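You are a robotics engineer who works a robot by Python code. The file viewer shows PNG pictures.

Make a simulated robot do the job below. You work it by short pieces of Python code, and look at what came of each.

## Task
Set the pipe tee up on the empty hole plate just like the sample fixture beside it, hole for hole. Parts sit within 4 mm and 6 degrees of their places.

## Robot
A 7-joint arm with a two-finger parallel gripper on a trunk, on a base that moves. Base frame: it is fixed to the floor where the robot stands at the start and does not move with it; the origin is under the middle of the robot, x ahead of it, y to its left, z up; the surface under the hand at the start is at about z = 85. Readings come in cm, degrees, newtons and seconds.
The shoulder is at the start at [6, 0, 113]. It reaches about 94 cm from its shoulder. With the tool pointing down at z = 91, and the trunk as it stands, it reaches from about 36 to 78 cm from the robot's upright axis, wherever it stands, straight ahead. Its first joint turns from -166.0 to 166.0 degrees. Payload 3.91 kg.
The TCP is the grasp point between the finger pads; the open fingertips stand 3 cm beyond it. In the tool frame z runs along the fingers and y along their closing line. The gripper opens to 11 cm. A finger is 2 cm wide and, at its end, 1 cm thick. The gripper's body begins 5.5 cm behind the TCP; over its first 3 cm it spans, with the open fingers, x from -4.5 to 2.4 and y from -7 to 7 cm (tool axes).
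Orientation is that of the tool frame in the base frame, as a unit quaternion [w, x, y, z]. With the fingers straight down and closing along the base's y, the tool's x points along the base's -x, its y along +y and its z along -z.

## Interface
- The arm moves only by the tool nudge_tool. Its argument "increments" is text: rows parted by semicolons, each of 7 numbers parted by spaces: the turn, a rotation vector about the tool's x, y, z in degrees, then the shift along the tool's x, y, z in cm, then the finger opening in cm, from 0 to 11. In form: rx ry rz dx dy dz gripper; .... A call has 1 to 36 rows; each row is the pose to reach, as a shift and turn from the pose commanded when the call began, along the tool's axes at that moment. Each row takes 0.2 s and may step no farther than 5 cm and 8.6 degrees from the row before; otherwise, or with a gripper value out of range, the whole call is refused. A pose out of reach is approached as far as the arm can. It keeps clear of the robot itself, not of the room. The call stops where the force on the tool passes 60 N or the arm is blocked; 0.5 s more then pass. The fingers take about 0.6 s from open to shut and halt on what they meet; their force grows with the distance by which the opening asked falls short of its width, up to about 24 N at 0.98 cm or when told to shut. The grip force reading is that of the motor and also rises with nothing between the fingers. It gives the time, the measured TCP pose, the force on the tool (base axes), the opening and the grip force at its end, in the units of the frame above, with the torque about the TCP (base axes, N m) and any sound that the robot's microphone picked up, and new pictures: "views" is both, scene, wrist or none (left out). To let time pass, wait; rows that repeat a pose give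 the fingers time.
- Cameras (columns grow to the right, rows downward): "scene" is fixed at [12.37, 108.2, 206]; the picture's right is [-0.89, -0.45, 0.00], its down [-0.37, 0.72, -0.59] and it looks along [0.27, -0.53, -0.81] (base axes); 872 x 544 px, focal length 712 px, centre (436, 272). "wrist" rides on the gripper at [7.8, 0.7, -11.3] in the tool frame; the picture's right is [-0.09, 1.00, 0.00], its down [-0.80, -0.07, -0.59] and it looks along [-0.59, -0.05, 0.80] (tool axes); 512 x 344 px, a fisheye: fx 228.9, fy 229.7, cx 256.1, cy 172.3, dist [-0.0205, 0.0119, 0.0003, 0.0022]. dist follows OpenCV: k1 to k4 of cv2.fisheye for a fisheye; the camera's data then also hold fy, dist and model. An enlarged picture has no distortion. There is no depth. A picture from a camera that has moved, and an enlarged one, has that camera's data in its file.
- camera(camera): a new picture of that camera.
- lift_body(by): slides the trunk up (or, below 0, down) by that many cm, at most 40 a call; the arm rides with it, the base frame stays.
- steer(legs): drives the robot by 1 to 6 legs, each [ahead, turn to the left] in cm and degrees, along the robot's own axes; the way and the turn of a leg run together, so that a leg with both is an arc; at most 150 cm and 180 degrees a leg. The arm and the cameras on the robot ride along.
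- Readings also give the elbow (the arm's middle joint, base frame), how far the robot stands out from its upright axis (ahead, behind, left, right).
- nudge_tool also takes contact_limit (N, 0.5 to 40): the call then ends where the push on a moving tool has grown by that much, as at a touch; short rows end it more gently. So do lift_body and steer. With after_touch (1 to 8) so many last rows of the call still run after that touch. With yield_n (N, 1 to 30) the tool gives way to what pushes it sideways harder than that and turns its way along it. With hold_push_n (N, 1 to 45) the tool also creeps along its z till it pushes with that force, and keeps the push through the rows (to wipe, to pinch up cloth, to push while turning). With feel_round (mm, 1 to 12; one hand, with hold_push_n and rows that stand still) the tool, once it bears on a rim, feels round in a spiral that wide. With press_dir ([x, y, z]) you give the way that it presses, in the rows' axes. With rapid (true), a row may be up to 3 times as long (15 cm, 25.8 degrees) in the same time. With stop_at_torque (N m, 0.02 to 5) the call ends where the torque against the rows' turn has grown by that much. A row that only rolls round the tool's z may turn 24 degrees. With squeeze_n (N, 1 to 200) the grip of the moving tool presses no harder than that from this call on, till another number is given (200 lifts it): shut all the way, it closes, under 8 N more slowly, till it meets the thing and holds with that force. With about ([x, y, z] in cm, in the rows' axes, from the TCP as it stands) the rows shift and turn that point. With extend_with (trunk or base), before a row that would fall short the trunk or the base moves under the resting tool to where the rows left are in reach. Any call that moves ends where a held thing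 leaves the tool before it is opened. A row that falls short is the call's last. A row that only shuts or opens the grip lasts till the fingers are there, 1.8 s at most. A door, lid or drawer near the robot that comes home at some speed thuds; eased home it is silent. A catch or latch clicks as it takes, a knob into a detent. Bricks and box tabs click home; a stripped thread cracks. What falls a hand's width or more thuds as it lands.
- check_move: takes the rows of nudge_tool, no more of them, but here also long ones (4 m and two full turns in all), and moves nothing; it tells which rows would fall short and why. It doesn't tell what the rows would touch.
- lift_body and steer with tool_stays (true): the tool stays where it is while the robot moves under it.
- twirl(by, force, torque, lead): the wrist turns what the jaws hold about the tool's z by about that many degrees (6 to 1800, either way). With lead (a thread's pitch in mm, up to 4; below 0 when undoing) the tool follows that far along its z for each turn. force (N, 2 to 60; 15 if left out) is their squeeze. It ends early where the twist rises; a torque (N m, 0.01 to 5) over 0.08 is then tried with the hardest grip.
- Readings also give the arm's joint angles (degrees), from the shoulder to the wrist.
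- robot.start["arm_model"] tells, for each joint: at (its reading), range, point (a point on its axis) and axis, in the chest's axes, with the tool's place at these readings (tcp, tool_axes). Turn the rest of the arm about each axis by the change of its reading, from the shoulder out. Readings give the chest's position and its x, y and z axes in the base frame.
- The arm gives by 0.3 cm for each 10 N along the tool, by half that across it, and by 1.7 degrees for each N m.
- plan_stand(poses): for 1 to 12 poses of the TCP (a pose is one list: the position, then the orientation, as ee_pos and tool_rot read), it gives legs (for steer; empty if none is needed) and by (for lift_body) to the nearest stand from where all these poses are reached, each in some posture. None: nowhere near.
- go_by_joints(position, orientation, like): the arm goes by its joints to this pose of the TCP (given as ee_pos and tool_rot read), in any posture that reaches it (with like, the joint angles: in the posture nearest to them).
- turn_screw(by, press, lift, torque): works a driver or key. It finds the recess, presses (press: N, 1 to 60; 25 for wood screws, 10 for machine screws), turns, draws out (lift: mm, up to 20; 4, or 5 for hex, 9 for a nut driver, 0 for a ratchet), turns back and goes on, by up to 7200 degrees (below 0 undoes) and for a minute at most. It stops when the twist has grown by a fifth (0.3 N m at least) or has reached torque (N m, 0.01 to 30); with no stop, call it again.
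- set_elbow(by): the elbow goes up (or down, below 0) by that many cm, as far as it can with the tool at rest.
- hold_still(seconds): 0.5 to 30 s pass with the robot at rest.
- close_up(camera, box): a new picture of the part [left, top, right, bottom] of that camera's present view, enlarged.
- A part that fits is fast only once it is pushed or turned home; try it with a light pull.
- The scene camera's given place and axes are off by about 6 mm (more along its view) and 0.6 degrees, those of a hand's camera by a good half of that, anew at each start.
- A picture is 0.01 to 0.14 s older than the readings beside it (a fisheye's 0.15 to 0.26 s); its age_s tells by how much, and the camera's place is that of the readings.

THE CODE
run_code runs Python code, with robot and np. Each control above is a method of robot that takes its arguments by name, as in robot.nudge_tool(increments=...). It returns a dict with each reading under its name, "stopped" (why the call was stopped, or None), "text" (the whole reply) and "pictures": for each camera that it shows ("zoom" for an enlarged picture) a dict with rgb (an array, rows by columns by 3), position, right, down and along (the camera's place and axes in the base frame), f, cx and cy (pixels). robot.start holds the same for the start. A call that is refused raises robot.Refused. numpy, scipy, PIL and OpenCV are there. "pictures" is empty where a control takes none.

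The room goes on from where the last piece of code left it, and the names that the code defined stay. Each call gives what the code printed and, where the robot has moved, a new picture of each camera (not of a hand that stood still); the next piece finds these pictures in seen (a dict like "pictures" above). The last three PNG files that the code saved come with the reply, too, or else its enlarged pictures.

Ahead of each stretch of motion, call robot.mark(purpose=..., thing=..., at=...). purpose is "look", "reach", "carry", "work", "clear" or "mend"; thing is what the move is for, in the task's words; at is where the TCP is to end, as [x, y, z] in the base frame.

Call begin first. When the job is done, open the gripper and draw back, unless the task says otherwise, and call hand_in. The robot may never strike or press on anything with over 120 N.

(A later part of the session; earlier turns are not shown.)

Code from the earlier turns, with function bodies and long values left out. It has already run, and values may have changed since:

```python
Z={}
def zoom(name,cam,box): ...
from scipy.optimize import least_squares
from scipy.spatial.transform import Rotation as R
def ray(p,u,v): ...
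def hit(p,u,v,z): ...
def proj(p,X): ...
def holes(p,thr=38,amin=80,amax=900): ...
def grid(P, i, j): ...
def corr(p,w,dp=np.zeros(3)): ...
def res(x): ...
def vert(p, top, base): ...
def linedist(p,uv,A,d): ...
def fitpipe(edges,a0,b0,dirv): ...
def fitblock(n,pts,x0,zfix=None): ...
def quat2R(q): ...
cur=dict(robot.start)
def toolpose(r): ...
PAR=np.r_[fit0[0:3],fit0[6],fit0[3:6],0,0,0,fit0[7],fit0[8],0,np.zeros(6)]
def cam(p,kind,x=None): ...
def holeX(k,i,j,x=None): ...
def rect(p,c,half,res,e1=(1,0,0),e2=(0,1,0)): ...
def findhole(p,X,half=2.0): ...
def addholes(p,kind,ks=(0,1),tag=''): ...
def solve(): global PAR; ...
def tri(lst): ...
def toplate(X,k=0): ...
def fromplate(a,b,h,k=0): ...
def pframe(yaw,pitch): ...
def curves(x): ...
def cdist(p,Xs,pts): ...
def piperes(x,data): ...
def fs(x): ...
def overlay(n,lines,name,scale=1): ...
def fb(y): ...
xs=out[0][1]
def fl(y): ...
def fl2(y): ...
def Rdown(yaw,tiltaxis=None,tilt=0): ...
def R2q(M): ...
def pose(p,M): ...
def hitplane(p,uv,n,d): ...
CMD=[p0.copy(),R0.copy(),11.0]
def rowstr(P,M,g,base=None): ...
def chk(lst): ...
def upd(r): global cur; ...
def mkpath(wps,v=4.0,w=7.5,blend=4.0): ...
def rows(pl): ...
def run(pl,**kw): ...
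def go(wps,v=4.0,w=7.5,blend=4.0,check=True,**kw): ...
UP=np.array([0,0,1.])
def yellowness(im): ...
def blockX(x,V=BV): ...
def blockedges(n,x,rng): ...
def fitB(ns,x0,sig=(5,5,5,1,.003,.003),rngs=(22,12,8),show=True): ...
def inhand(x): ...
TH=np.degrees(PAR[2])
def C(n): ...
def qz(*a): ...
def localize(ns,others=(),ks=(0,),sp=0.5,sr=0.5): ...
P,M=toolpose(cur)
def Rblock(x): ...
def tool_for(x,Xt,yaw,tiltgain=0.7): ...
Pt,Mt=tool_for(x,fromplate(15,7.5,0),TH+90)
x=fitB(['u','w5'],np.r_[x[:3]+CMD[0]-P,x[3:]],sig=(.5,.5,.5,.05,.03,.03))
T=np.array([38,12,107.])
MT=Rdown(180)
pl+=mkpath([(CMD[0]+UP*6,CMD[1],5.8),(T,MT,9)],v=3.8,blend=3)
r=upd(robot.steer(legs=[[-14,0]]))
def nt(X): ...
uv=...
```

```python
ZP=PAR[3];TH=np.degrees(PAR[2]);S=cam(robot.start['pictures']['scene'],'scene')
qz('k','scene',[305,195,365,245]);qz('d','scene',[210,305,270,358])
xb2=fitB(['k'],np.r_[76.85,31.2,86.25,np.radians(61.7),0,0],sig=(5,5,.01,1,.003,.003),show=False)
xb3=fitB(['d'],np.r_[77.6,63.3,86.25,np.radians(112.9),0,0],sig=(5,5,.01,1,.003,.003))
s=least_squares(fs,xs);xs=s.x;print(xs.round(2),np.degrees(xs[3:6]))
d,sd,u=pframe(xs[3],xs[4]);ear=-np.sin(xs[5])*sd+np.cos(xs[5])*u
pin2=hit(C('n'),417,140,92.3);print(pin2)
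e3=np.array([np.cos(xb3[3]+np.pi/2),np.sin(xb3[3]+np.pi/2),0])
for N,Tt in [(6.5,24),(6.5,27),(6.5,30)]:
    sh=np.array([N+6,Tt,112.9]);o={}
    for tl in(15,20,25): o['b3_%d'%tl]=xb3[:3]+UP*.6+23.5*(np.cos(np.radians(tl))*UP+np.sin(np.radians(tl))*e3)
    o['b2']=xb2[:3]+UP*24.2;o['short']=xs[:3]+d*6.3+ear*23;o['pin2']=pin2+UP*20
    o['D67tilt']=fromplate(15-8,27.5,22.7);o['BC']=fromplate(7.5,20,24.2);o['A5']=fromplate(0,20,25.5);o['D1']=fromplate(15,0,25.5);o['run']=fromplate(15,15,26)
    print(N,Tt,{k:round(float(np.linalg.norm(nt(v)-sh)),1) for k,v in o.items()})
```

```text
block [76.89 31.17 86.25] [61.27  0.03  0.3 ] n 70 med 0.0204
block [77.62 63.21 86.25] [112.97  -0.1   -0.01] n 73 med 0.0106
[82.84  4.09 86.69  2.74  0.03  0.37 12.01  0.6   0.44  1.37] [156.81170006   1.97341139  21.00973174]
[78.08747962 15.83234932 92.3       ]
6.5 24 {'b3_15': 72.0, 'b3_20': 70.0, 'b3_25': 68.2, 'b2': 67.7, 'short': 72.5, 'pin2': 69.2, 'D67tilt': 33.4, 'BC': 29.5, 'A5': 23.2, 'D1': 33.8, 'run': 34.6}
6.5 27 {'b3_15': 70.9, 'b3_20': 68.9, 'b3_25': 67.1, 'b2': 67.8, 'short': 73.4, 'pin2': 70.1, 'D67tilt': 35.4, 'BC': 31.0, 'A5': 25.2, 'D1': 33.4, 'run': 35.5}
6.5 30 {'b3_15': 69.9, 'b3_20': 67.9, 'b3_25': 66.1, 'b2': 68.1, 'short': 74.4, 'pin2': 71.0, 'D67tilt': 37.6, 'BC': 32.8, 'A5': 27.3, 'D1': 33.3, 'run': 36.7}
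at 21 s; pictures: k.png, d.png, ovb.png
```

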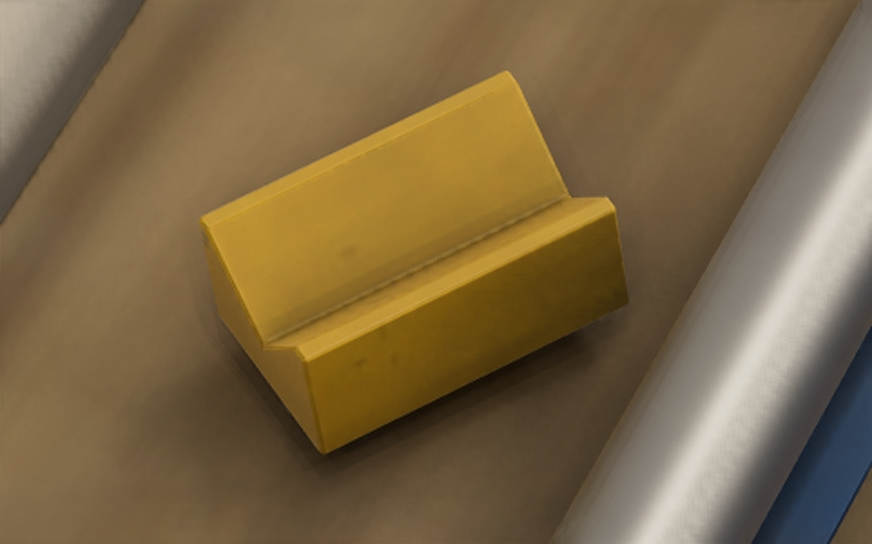

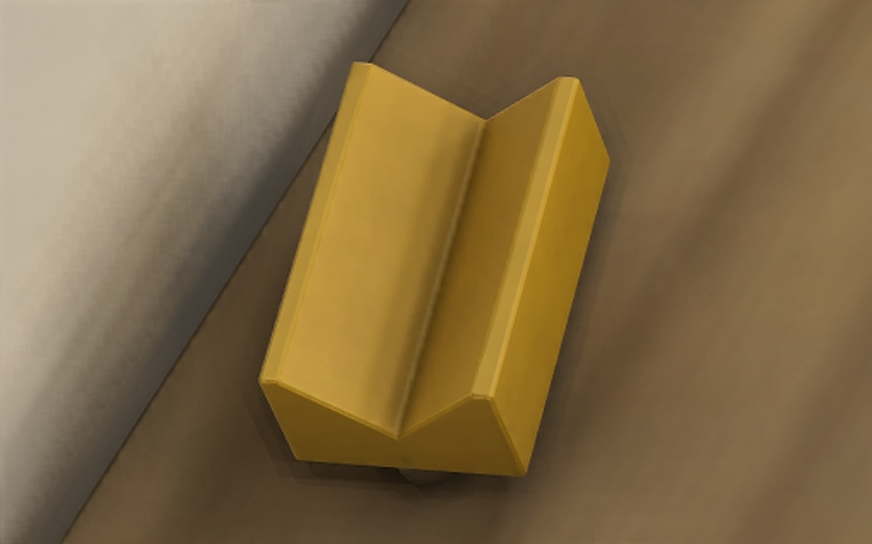

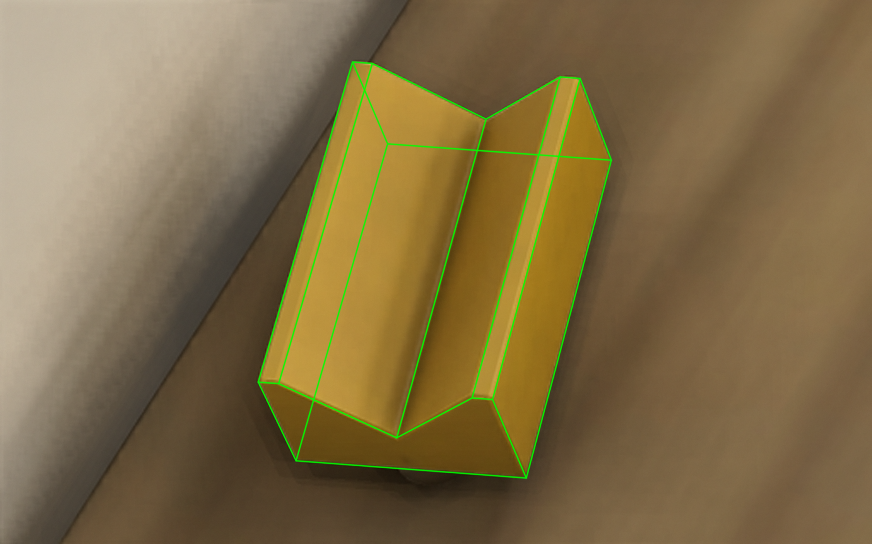

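```python
robot.mark(purpose='reach',thing='far V block',at=[40,43,107])
r=upd(robot.steer(legs=[[0,61+TH],[20.5,0],[12.6,-61]]));b=r['robot x, y, heading'];print(b,nt([b[0],b[1],0]))
```

```text
t 28.2 p [39.77, 41.84, 106.95] rot [ 0.001 -0.055  0.999 -0.001] F [-0.2, 0.5, -0.2] M [0.0, -0.03, -0.02] w 9.0 0.0 J [-20.7, 5.5, -0.1, 131.6, -0.2, 42.9, 20.6] chest [3.39, 25.91, 113.05] stopped None
[3.6, 25.83, 6.1] [ 6.68841758 25.20741895  0.        ]
at 28 s; pictures: scene, wrist
```

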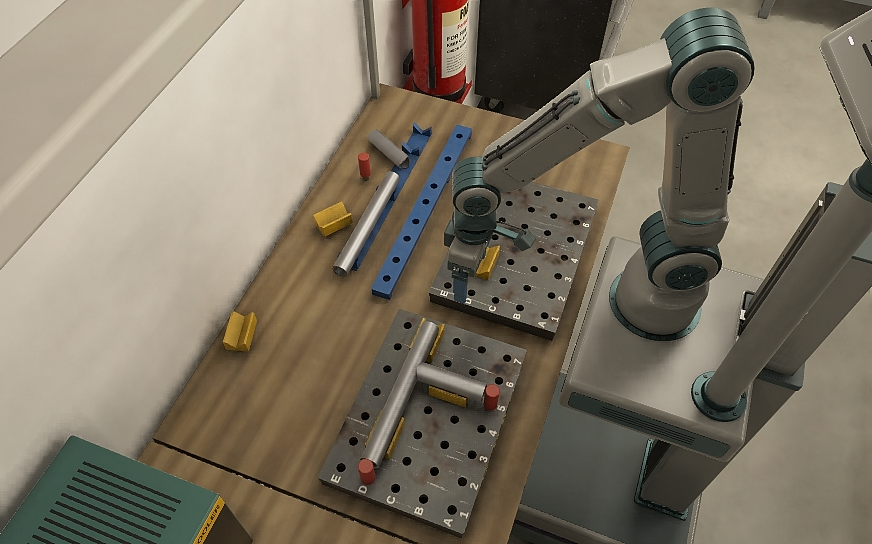

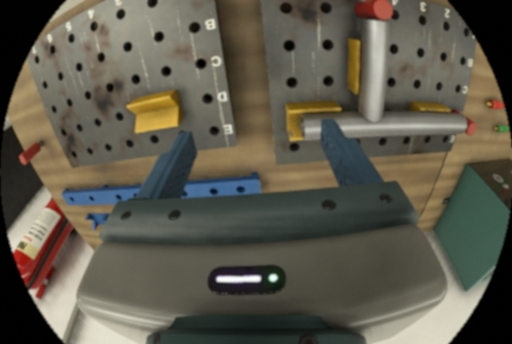

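```python
qz('w7a','wrist',[70,0,260,165]);qz('w7b','wrist',[270,0,470,160]);qz('w7c','wrist',[330,0,420,140])
for n in['w7a','w7b']:
    q=C(n);d=[]
    for k in(0,1):
        for i in range(5):
            for j in range(7):
                X=holeX(k,i,j);Y=findhole(q,X,2.2)
                if Y is not None:d.append(Y-X)
    print(n,len(d),np.mean(d,0).round(2),np.std(d,0).round(2))
fx=localize(['w7a','w7b'],ks=(0,1),sp=1,sr=1)
```

```text
w7a 28 [0.27 0.07 0.  ] [0.01 0.01 0.  ]
w7b 22 [ 0.27 -0.03  0.  ] [0.02 0.04 0.  ]
localize 51 [-0.21 -0.06  0.08] [ 0.04  0.13 -0.01] rms 0.01
at 28 s; pictures: w7a.png, w7b.png, w7c.png
```

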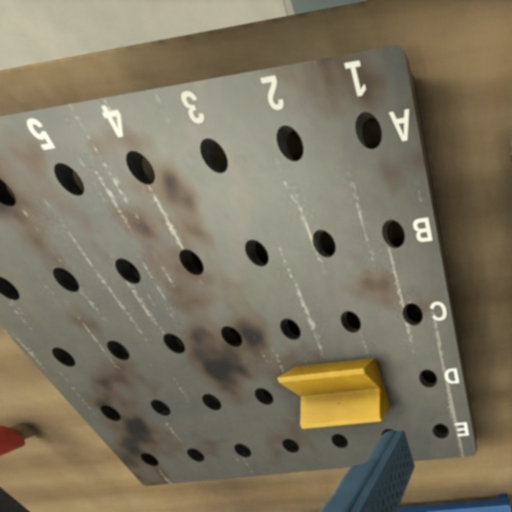

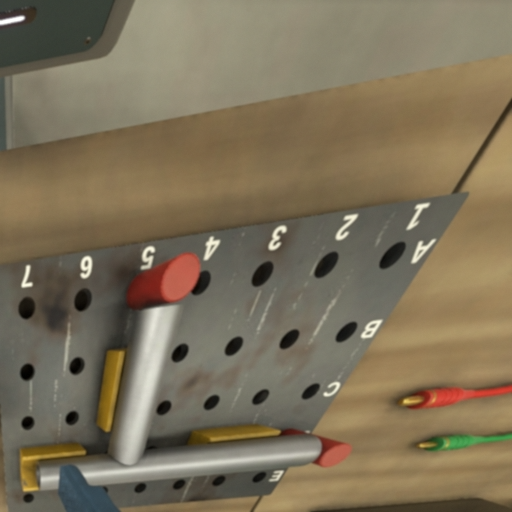

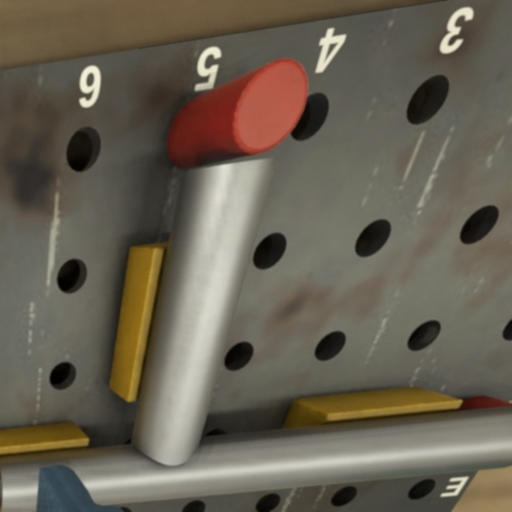

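```python
DO=np.array([0.22,0.03,0])   # readings minus plate frame
def b3grasp(x):
    yaw=np.degrees(x[3])+90;M=Rdown(yaw,[0,1,0],-20);e=Rdown(yaw)[:,0]
    return x[:3]+UP*0.78-e*0.2-3*M[:,2],M
G,M=b3grasp(xb3);G=G+DO
print(G,M[:,2],robot.check_move(increments=rowstr(G,M,8.6))['text'])
robot.mark(purpose='reach',thing='far V block',at=G.tolist())
go([(G-M[:,2]*10,M,8.8),(G-M[:,2]*4.5,M,8.8)],v=4.2,blend=5)
upd(robot.hold_still(seconds=0.5))
qz('w8','wrist',[190,55,325,175])
x=fitB(['w8'],np.r_[xb3[:3]+DO,xb3[3:]],sig=(5,5,.15,1,.003,.003),rngs=(35,22,12,8))
```

```text
[77.07496503 62.91347022 89.84892471] [ 0.31491099  0.1334498  -0.93969262] every row is in reach
t 31.2 p [75.7, 62.19, 93.93] rot [ 0.17  -0.194  0.966  0.034] F [0.2, -0.9, 0.3] M [0.03, -0.03, 0.01] w 8.82 0.0 J [-21.5, 63.7, 2.7, 54.7, -6.6, 41.9, 9.8] chest [3.41, 25.9, 113.05] stopped None
t 31.7 p [75.7, 62.19, 93.92] rot [ 0.17  -0.194  0.966  0.034] F [-0.7, -0.2, 0.8] M [0.03, 0.03, -0.02] w 8.82 0.0 J [-21.5, 63.6, 2.7, 54.8, -6.6, 41.8, 9.8] chest [3.43, 25.91, 113.05] stopped None
block [78.05 63.11 86.17] [113.19  -0.37   0.02] n 60 med 0.013000000000000001
at 32 s; pictures: scene, wrist, w8.png, ovb.png
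```

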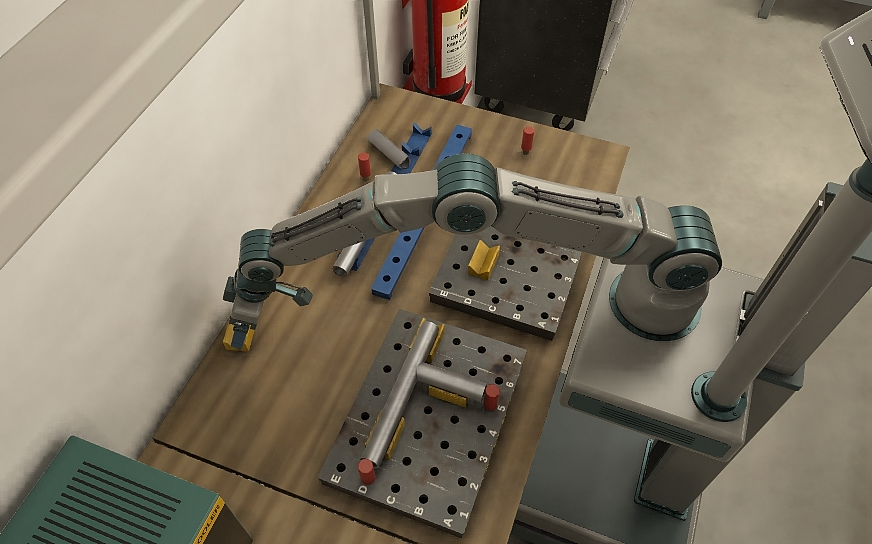

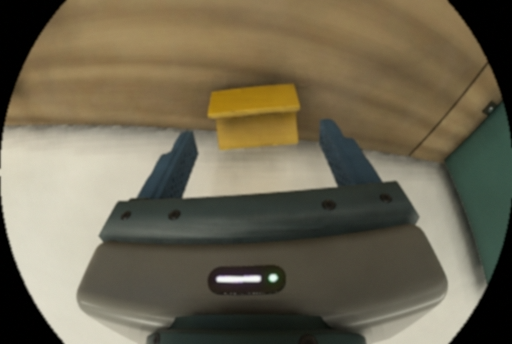

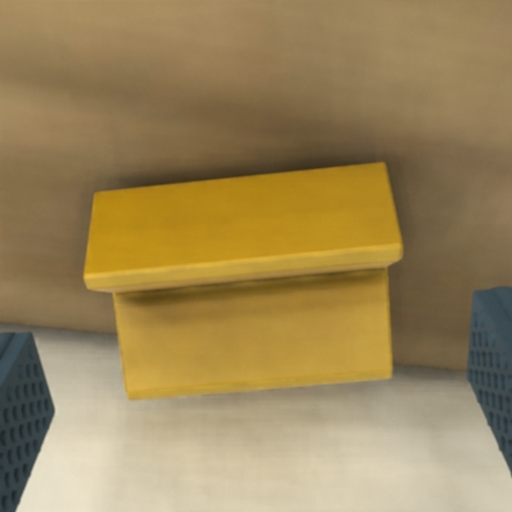

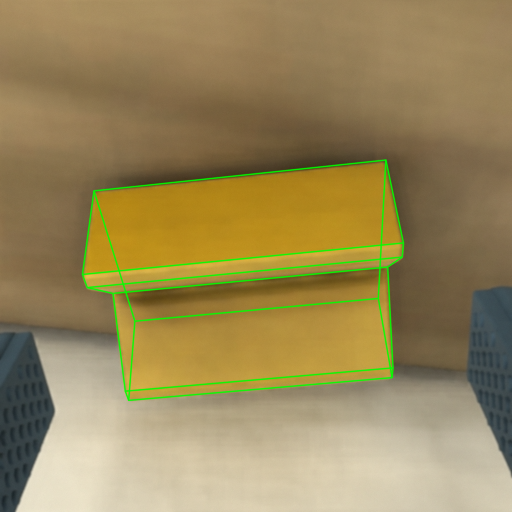

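```python
G,M=b3grasp(x)
robot.mark(purpose='reach',thing='far V block',at=G.tolist())
go([(G,M,8.2)],v=2.0)
qz('w9','wrist',[170,75,340,205])
x=fitB(['w9'],x,sig=(.3,.3,.1,.05,.005,.005));print(inhand(x)[0])
if np.linalg.norm(x[:2]-xb3[:2])<0.9 and len(blockedges('w9',x,8))>20:
    run([(CMD[0],CMD[1],0)])
    qz('w9','wrist',[170,75,340,205])
    x=fitB(['w9'],x,sig=(.3,.3,.3,.05,.02,.02));print(inhand(x))
```

```text
t 33.0 p [77.21, 62.85, 89.84] rot [ 0.169 -0.198  0.965  0.035] F [-0.2, 0.2, -0.8] M [-0.01, 0.0, -0.02] w 8.21 0.1 J [-21.5, 71.1, 3.0, 46.1, -6.6, 43.1, 8.8] chest [3.44, 25.91, 113.05] stopped None
block [77.95 62.98 86.05] [113.13  -0.35   0.06] n 53 med 0.013000000000000001
[ 0.60258722 -0.17078998  3.81190962]
t 33.9 p [77.24, 62.81, 89.86] rot [ 0.169 -0.199  0.965  0.034] F [0.3, -0.9, 0.3] M [0.05, 0.04, 0.03] w 6.98 24.4 J [-21.4, 71.1, 3.0, 46.0, -6.5, 43.2, 8.7] chest [3.43, 25.9, 113.05] stopped None
block [77.88 63.15 86.1 ] [113.25   0.04   0.28] n 54 med 0.013000000000000001
(array([0.59879389, 0.06517153, 3.78177587]), array([[ 0.00043982,  0.9403358 , -0.34024755],
       [ 0.99999422,  0.00073351,  0.00331983],
       [ 0.00337133, -0.34024705, -0.94033004]]))
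at 34 s; pictures: scene, wrist, w9.png, ovb.png
```

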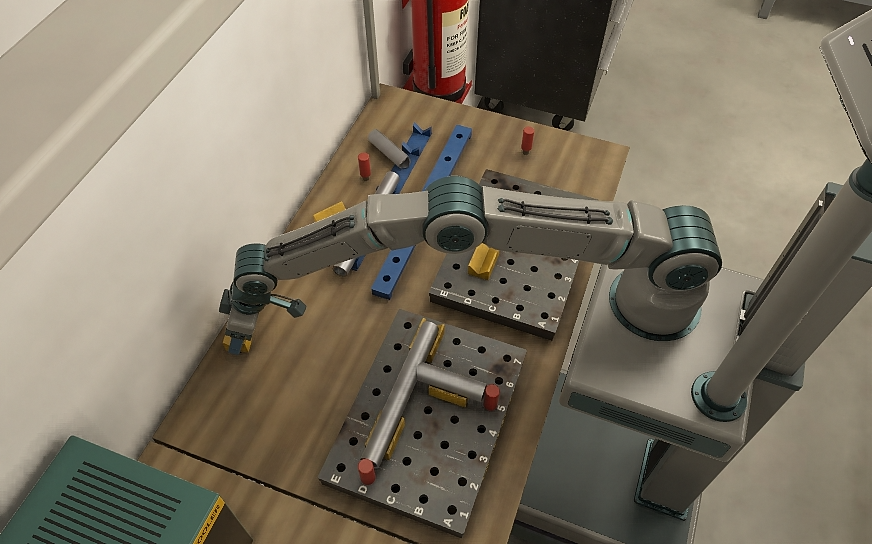

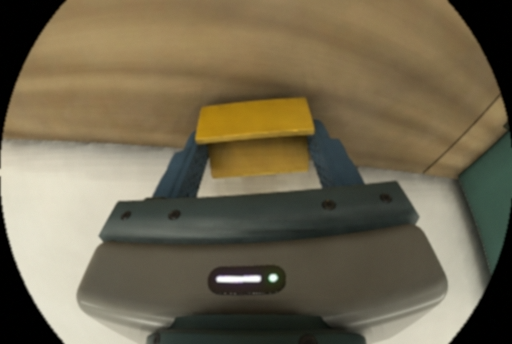

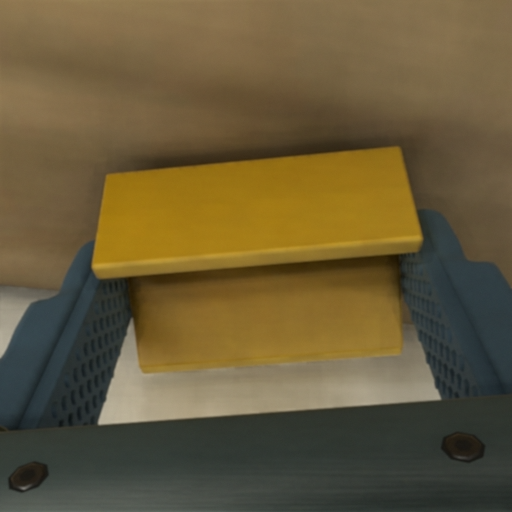

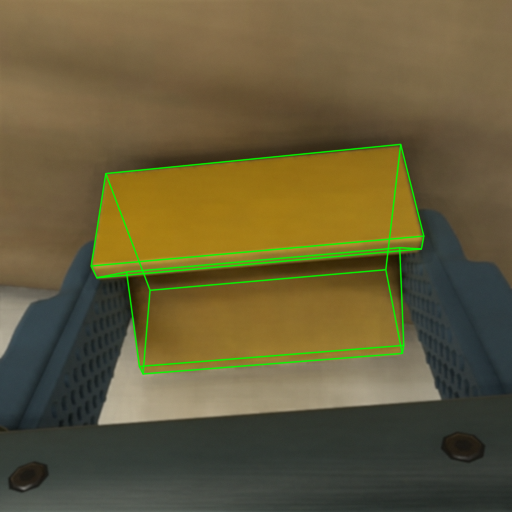

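```python
ih=inhand(x)
def place_pose(ih,Xt,yaw):
    M=R.from_rotvec([0,0,np.radians(yaw)]).as_matrix()@ih[1].T
    return Xt-M@ih[0],M
def held(ih):
    P,M=toolpose(cur);Rb=M@ih[1];yaw=np.arctan2(Rb[1,0],Rb[0,0]);t=(R.from_rotvec([0,0,-yaw])*R.from_matrix(Rb)).as_rotvec()
    return np.r_[P+M@ih[0],yaw,t[:2]]
def locate(ih,box=(170,65,340,205)):
    x0=held(ih);uv=proj(S,x0[:3])[0]
    qz('w5b','wrist',[110,0,400,200]);qz('w5','wrist',list(box));qz('u','scene',[int(uv[0]-45),int(uv[1]-35),int(uv[0]+45),int(uv[1]+30)])
    fx=localize(['w5b','w5']);x0[:3]+=fx[:3]+np.cross(fx[3:],x0[:3]-Z['w5']['position'])
    x=fitB(['w5'],x0,sig=(.5,.5,.5,.05,.02,.02));print(' wrist',toplate(x[:3]).round(2),(np.degrees(x[3])-TH).round(2))
    x=fitB(['u','w5'],x,sig=(.5,.5,.5,.05,.02,.02),rngs=(12,8));print(' both',toplate(x[:3]).round(2),(np.degrees(x[3])-TH).round(2))
    return x
G,M=place_pose(ih,fromplate(15,27.5,0)+DO,TH+90)
robot.mark(purpose='carry',thing='far V block',at=G.tolist())
go([(CMD[0]+UP*8+np.array([-1.5,-.6,0]),CMD[1],0),(G+UP*6,M,0),(G+UP*2.0,M,0)],v=4.2,blend=4)
upd(robot.hold_still(seconds=0.5))
x=locate(ih)
```

```text
t 38.1 p [44.89, 7.68, 93.98] rot [ 0.174 -0.061  0.983  0.014] F [0.7, 0.0, -2.1] M [0.03, 0.02, -0.01] w 6.98 24.3 J [67.3, 29.8, 29.8, 135.3, -5.9, 3.7, -37.9] chest [3.44, 25.88, 113.05] stopped None
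t 38.6 p [44.9, 7.69, 94.01] rot [ 0.173 -0.06   0.983  0.014] F [-0.6, -0.3, -3.0] M [0.01, 0.02, 0.02] w 6.98 24.1 J [67.2, 29.8, 29.7, 135.3, -5.8, 3.8, -37.8] chest [3.44, 25.88, 113.05] stopped None
localize 6 [-0.24 -0.03  0.14] [-0.   -0.05 -0.16] rms 0.009
block [45.51  7.78 90.37] [97.1  -3.4  -0.57] n 45 med 0.0086
 wrist [15.32 27.51  1.78] 90.17
block [45.44  7.77 90.39] [96.9   0.56 -0.24] n 81 med 0.017
 both [15.24 27.51  1.8 ] 89.97
at 39 s; pictures: scene, wrist, w5.png, u.png, ovb.png
```

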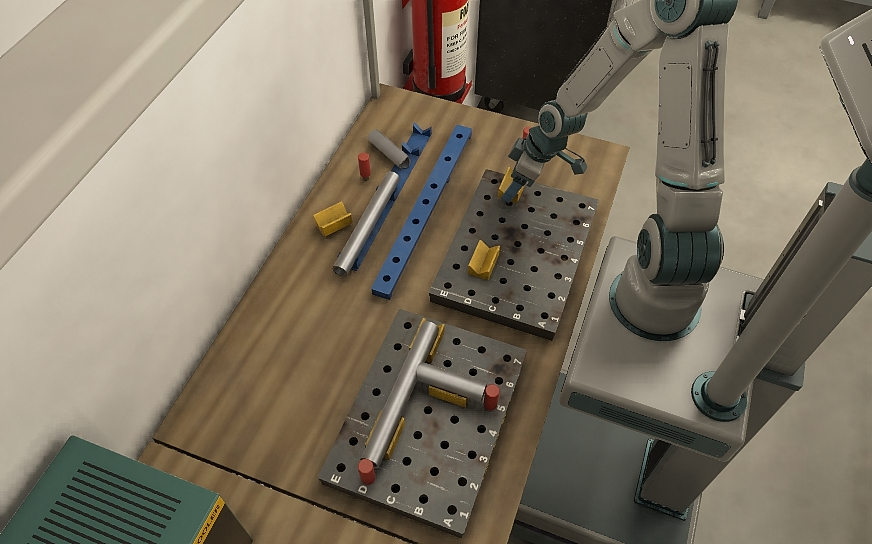

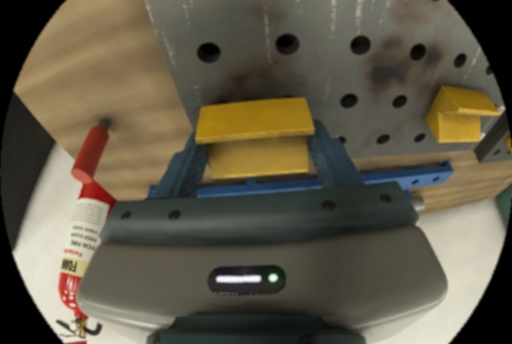

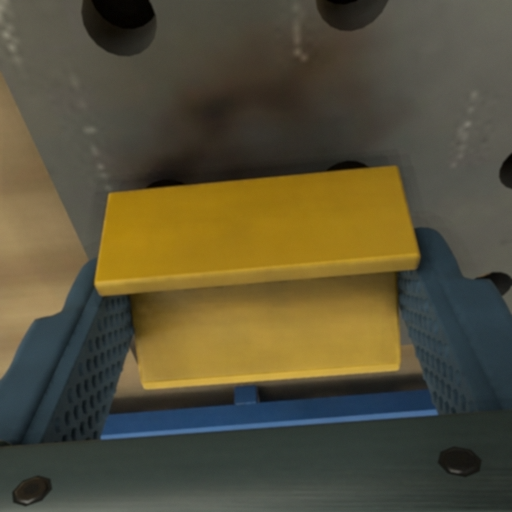

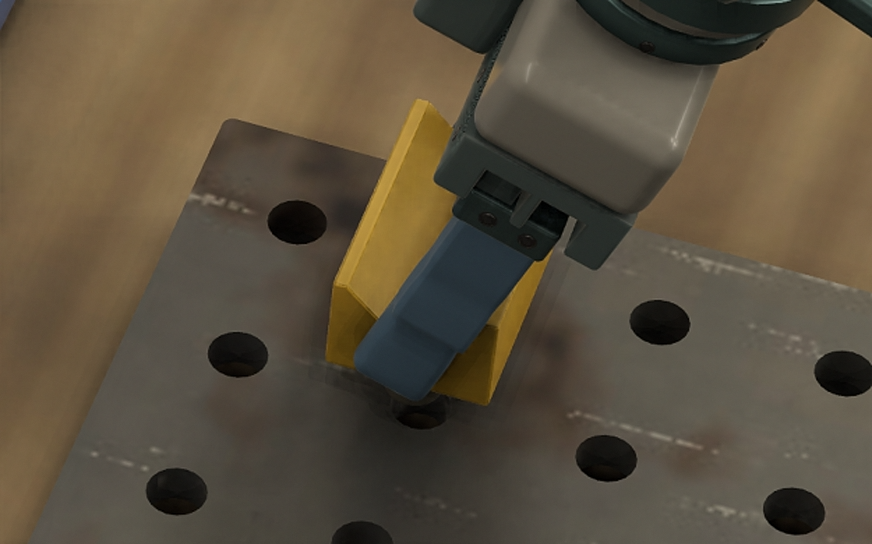

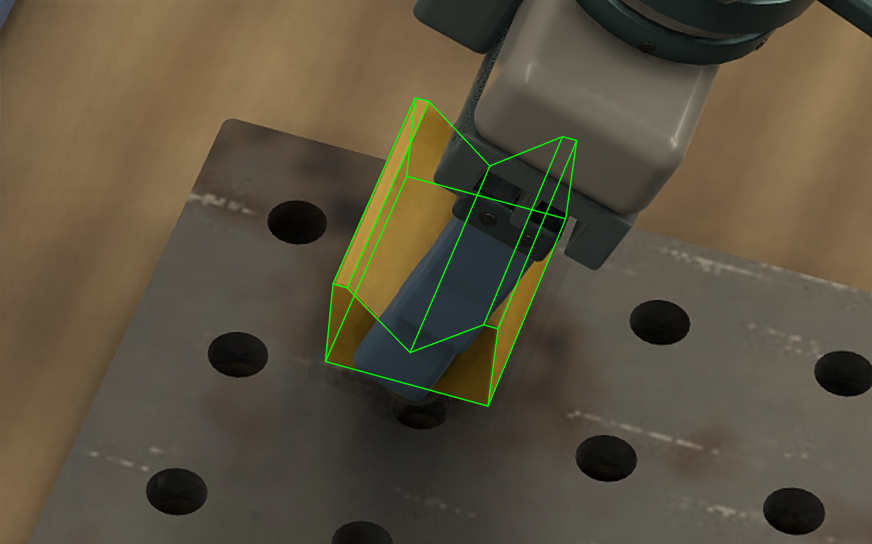

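```python
def seat(x,a,b,yaw,thing):
    Pt,Mt=tool_for(x,fromplate(a,b,0),yaw,0.5);h0=toplate(x[:3])[2]
    robot.mark(purpose='carry',thing=thing,at=Pt.tolist())
    hs=[h0-0.15,(h0+1.3)/2,1.25,0.95,0.65,0.3,0.0,-0.2,-0.4]
    return run([(Pt+UP*h,Mt,0) for h in hs],contact_limit=10)
seat(x,15,27.5,TH+90,'far V block')
x=locate(ih)
```

```text
t 41.2 p [44.51, 7.66, 92.32] rot [ 0.175 -0.06   0.983  0.012] F [0.1, 0.3, -1.3] M [-0.01, 0.01, 0.01] w 6.98 24.1 J [65.9, 32.3, 27.7, 135.9, -6.6, 0.3, -38.2] chest [3.44, 25.89, 113.04] stopped stopped in row 9: the force on the tool changed by as much as was asked; the commanded pose now lies on the row's line, as far along as the tool got
localize 5 [-0.26  0.04  0.12] [-0.24 -0.23 -0.03] rms 0.008
block [45.18  7.72 88.71] [96.86 -2.09  0.35] n 43 med 0.0046
 wrist [14.98 27.53  0.12] 89.94
block [45.15  7.73 88.68] [97.04  0.6   0.18] n 77 med 0.0298
 both [14.95 27.52  0.09] 90.12
at 41 s; pictures: scene, wrist, w5.png, u.png, ovb.png
```

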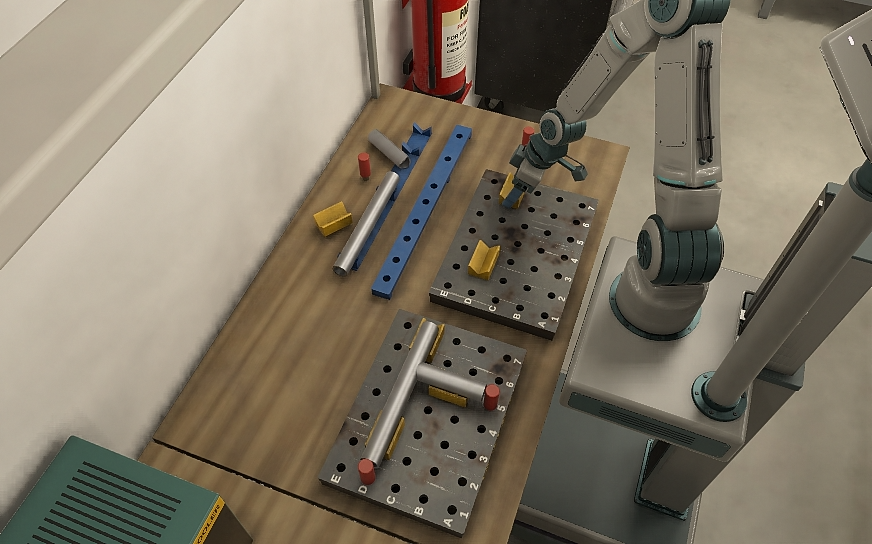

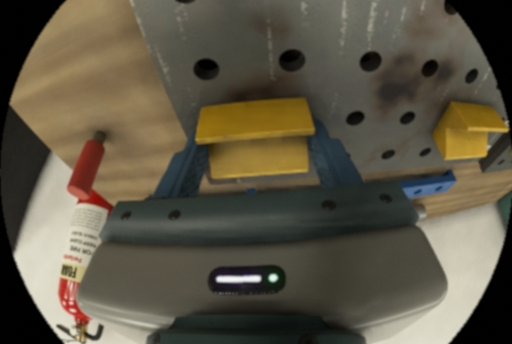

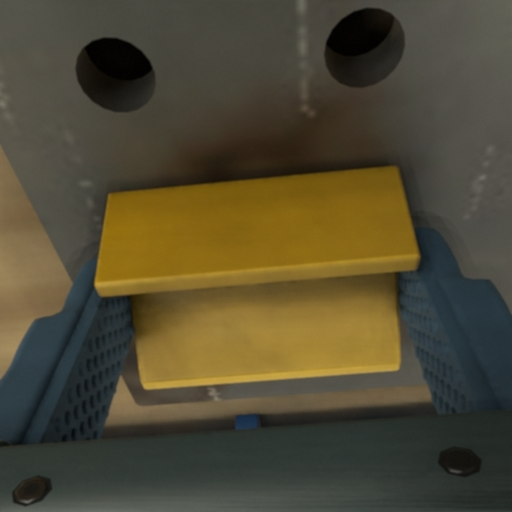

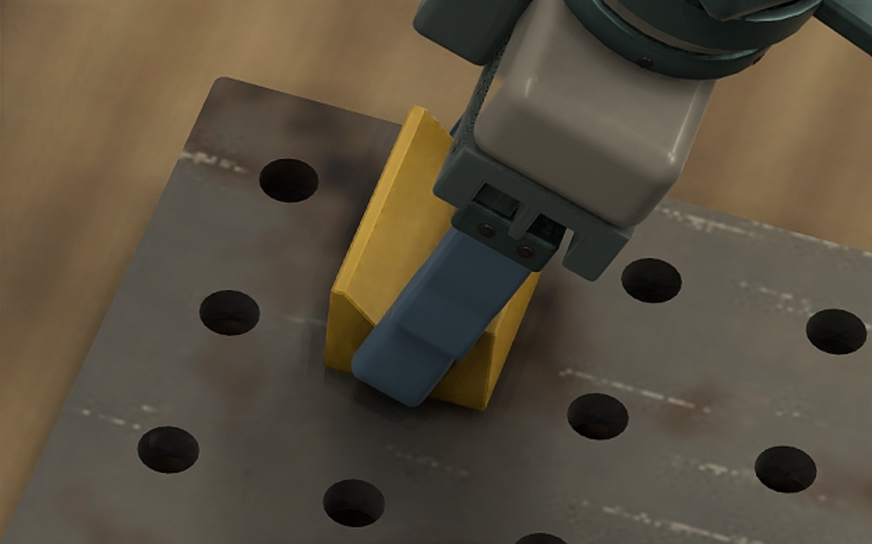

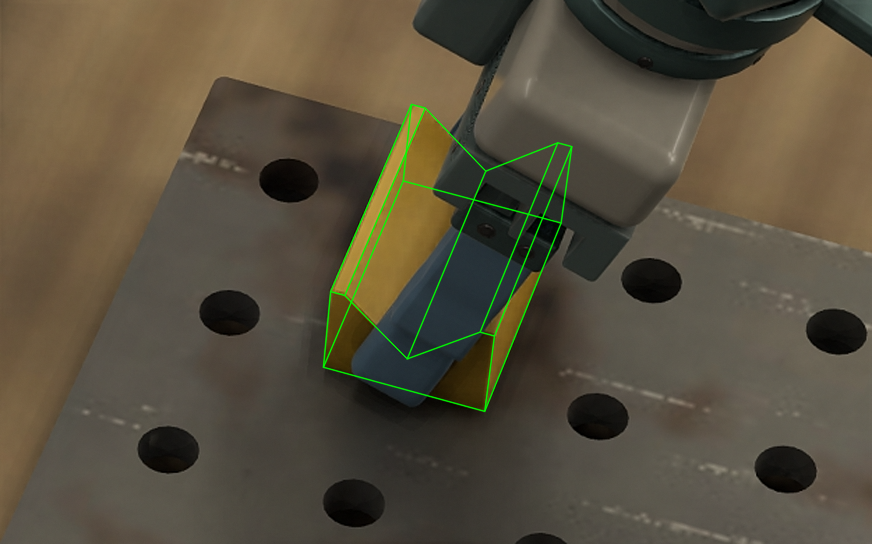

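```python
M2=Rdown(np.degrees(xb2[3])+180);G=xb2[:3]+DO+UP*3.65
Mb=Rdown(TH+180)
for h in(3.7,6,10): print(robot.check_move(increments=rowstr(fromplate(7.5,20,h)+DO,Mb,5))['text'])
qz('k','scene',[305,195,365,245]);print(fitB(['k'],xb2,sig=(5,5,.01,1,.003,.003),show=False)[:3])
robot.mark(purpose='clear',thing='far V block',at=(CMD[0]+UP*5).tolist())
P,M=CMD[0].copy(),CMD[1].copy()
run([(P,M,8.6)])
robot.mark(purpose='reach',thing='third V block',at=G.tolist())
go([(P+UP*6.5,M,8.6),(G+UP*8,M2,6.6),(G+UP*4.5,M2,6.4)],v=4.0,blend=3)
upd(robot.hold_still(seconds=0.5))
qz('w8','wrist',[200,65,315,180])
x=fitB(['w8'],np.r_[xb2[:3]+DO,xb2[3:]],sig=(5,5,.15,1,.003,.003),rngs=(35,22,12,8))
```

```text
every row is in reach
every row is in reach
every row is in reach
block [76.88 31.17 86.25] [61.13  0.07  0.43] n 69 med 0.0192
[76.88397914 31.16928587 86.24612503]
t 41.9 p [44.53, 7.64, 92.31] rot [ 0.176 -0.06   0.982  0.012] F [-1.2, 0.8, -0.5] M [0.01, 0.0, 0.02] w 8.55 0.1 J [65.9, 32.3, 27.6, 135.9, -6.6, 0.3, -38.2] chest [3.42, 25.89, 113.05] stopped None
t 45.2 p [77.15, 31.24, 94.14] rot [-0.001 -0.512  0.859 -0.002] F [0.0, -1.5, -0.2] M [-0.01, 0.01, -0.02] w 6.46 0.0 J [13.4, 63.9, 25.7, 56.4, -25.7, 64.5, -45.2] chest [3.42, 25.87, 113.05] stopped None
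t 45.7 p [77.15, 31.25, 94.14] rot [ 0.    -0.511  0.86  -0.001] F [0.3, 0.7, -0.4] M [-0.03, -0.02, -0.03] w 6.46 0.1 J [13.5, 63.8, 25.7, 56.5, -25.7, 64.4, -45.1] chest [3.44, 25.9, 113.05] stopped None
block [77.09 31.   86.35] [61.57 -0.    0.51] n 64 med 0.012
at 46 s; pictures: scene, wrist, k.png, w8.png, ovb.png
```

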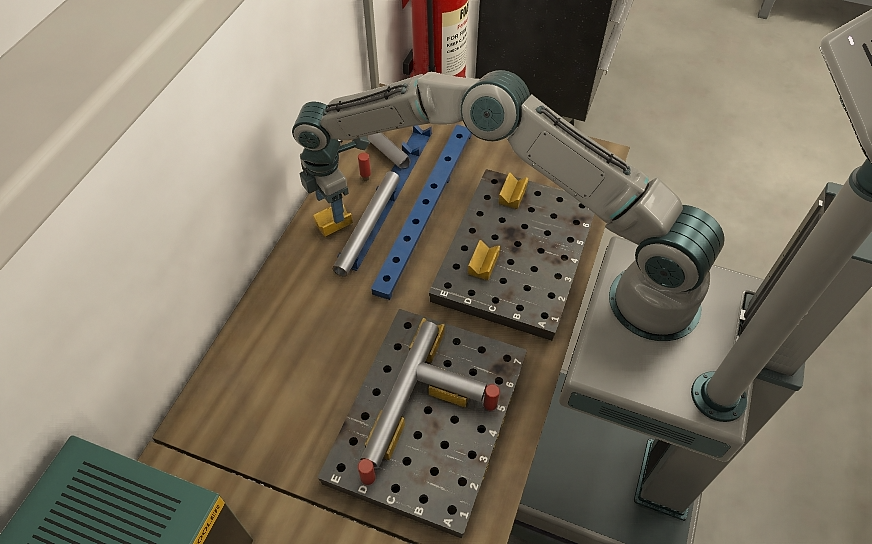

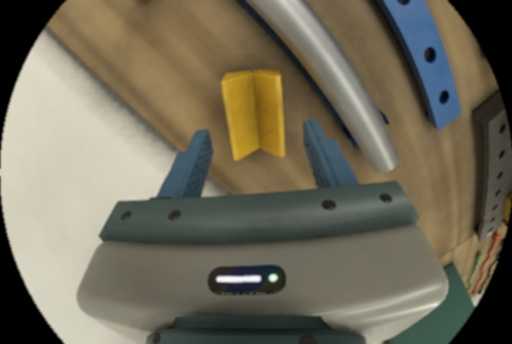

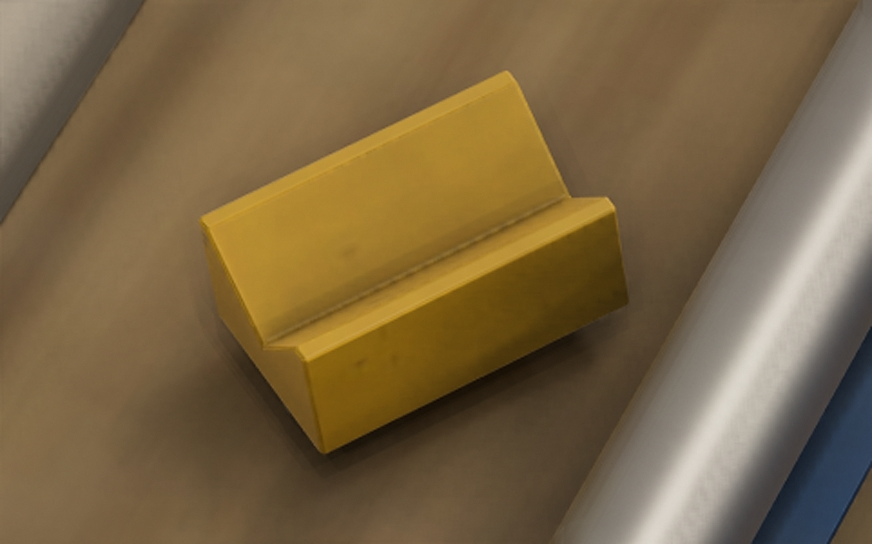

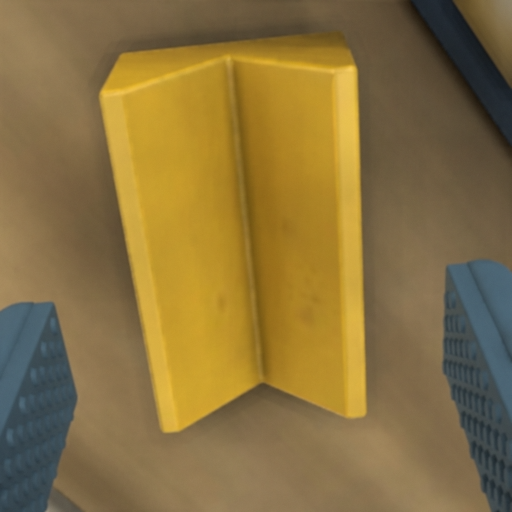

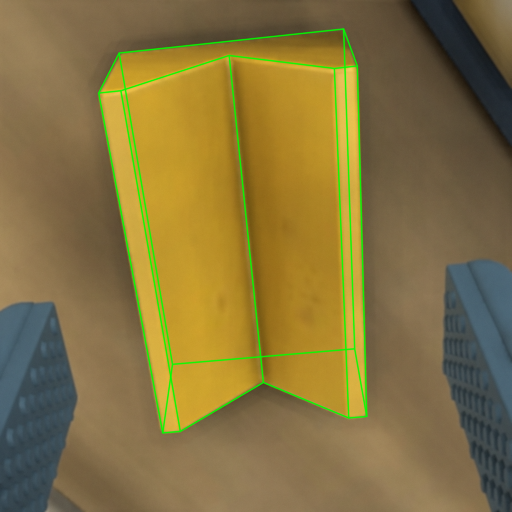

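```python
M=Rdown(np.degrees(x[3])+180);G=np.r_[x[:2],86.25+3.7]-0.3*M[:,0]
robot.mark(purpose='reach',thing='third V block',at=G.tolist())
go([(G,M,5.7)],v=2.0)
qz('w9','wrist',[185,75,325,205])
x=fitB(['w9'],x,sig=(.3,.3,.1,.05,.005,.005));print(inhand(x)[0])
if np.linalg.norm(inhand(x)[0][:2])<0.9 and len(blockedges('w9',x,8))>20:
    run([(CMD[0],CMD[1],0)])
    qz('w9','wrist',[185,75,325,205])
    x=fitB(['w9'],x,sig=(.3,.3,.3,.05,.01,.01));ih=inhand(x);print(ih)
```

```text
t 46.7 p [77.21, 31.42, 90.12] rot [ 0.    -0.511  0.86   0.004] F [0.7, -0.3, 0.0] M [0.01, 0.0, 0.01] w 5.64 0.1 J [13.2, 67.4, 25.0, 55.9, -25.9, 61.6, -45.3] chest [3.44, 25.91, 113.05] stopped None
block [77.08 30.98 85.89] [61.64 -0.12  1.6 ] n 65 med 0.01
[ 0.46743305 -0.12946824  4.22970475]
t 47.8 p [77.23, 31.39, 90.15] rot [ 0.    -0.511  0.86   0.004] F [0.3, 0.0, 0.8] M [0.04, 0.03, 0.01] w 4.38 24.8 J [13.2, 67.5, 25.0, 55.8, -25.9, 61.7, -45.3] chest [3.43, 25.89, 113.05] stopped None
block [77.04 30.95 86.3 ] [61.61 -0.36  1.94] n 58 med 0.009000000000000001
(array([ 0.49190985, -0.07349661,  3.84480415]), array([[-0.99927788,  0.00311946, -0.03786791],
       [ 0.00261976,  0.99990894,  0.01323841],
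       [ 0.03790576,  0.01312964, -0.99919506]]))
at 48 s; pictures: scene, wrist, w9.png, ovb.png
```

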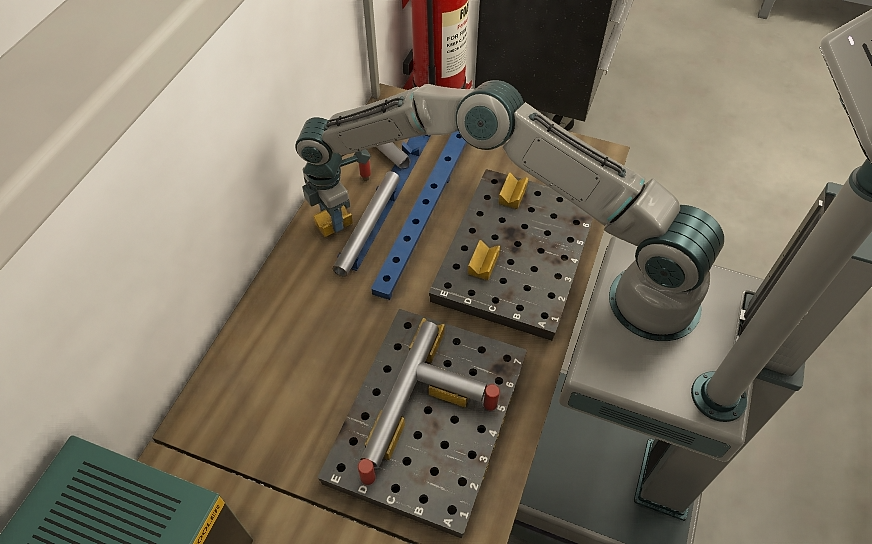

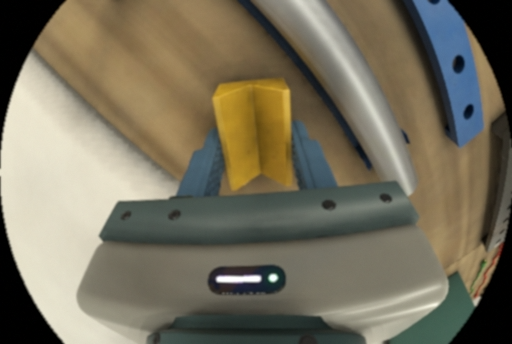

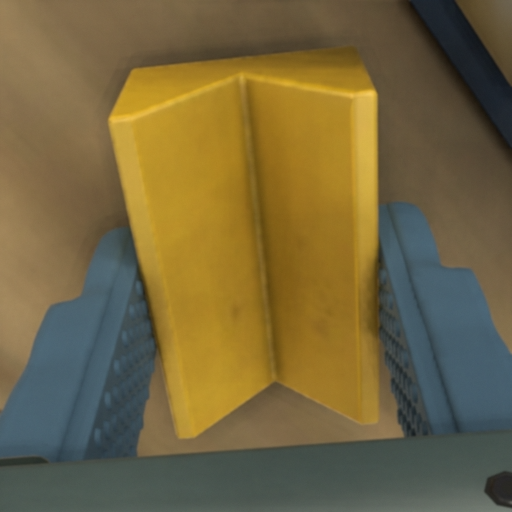

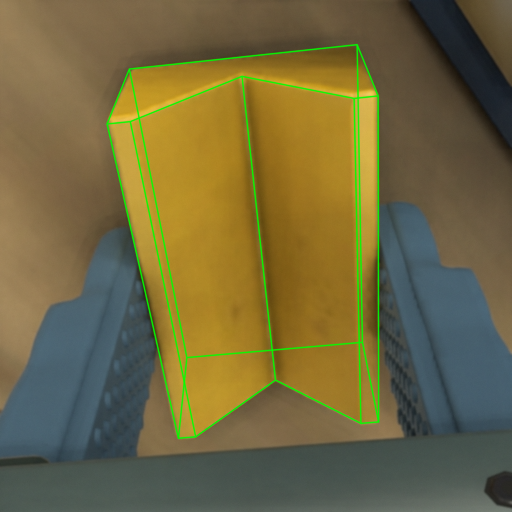

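```python
x[4:]=0;ih=inhand(x);ih=(np.array([0.46,0,3.87]),ih[1])
G,M=place_pose(ih,fromplate(7.5,20,0)+DO,TH)
robot.mark(purpose='carry',thing='third V block',at=G.tolist())
go([(CMD[0]+UP*9,CMD[1],0),(G+UP*6.5,M,0),(G+UP*2.1,M,0)],v=4.0,blend=3.5)
upd(robot.hold_still(seconds=0.5))
x=locate(ih,(185,70,325,205))
```

```text
t 51.4 p [37.65, 14.29, 94.59] rot [ 0.003 -0.06   0.998  0.001] F [0.0, -0.7, -1.3] M [0.02, -0.03, 0.02] w 4.38 23.9 J [42.1, 20.8, 13.3, 142.6, -14.9, 17.4, -16.3] chest [3.54, 25.89, 113.09] stopped None
t 51.9 p [37.64, 14.29, 94.63] rot [ 0.003 -0.061  0.998  0.001] F [-0.3, 0.3, -2.6] M [-0.02, 0.02, 0.0] w 4.38 23.8 J [42.2, 20.7, 13.3, 142.5, -14.8, 17.5, -16.4] chest [3.52, 25.87, 113.09] stopped None
localize 12 [-0.23 -0.09  0.05] [ 0.09 -0.02  0.03] rms 0.009
block [37.07 14.16 90.71] [ 7.02 -0.74  1.06] n 56 med 0.0106
 wrist [ 7.71 20.16  2.11] 0.1
block [37.11 14.16 90.64] [ 6.95 -0.68  0.38] n 98 med 0.0144
 both [ 7.75 20.16  2.05] 0.02
at 52 s; pictures: scene, wrist, w5.png, u.png, ovb.png
```

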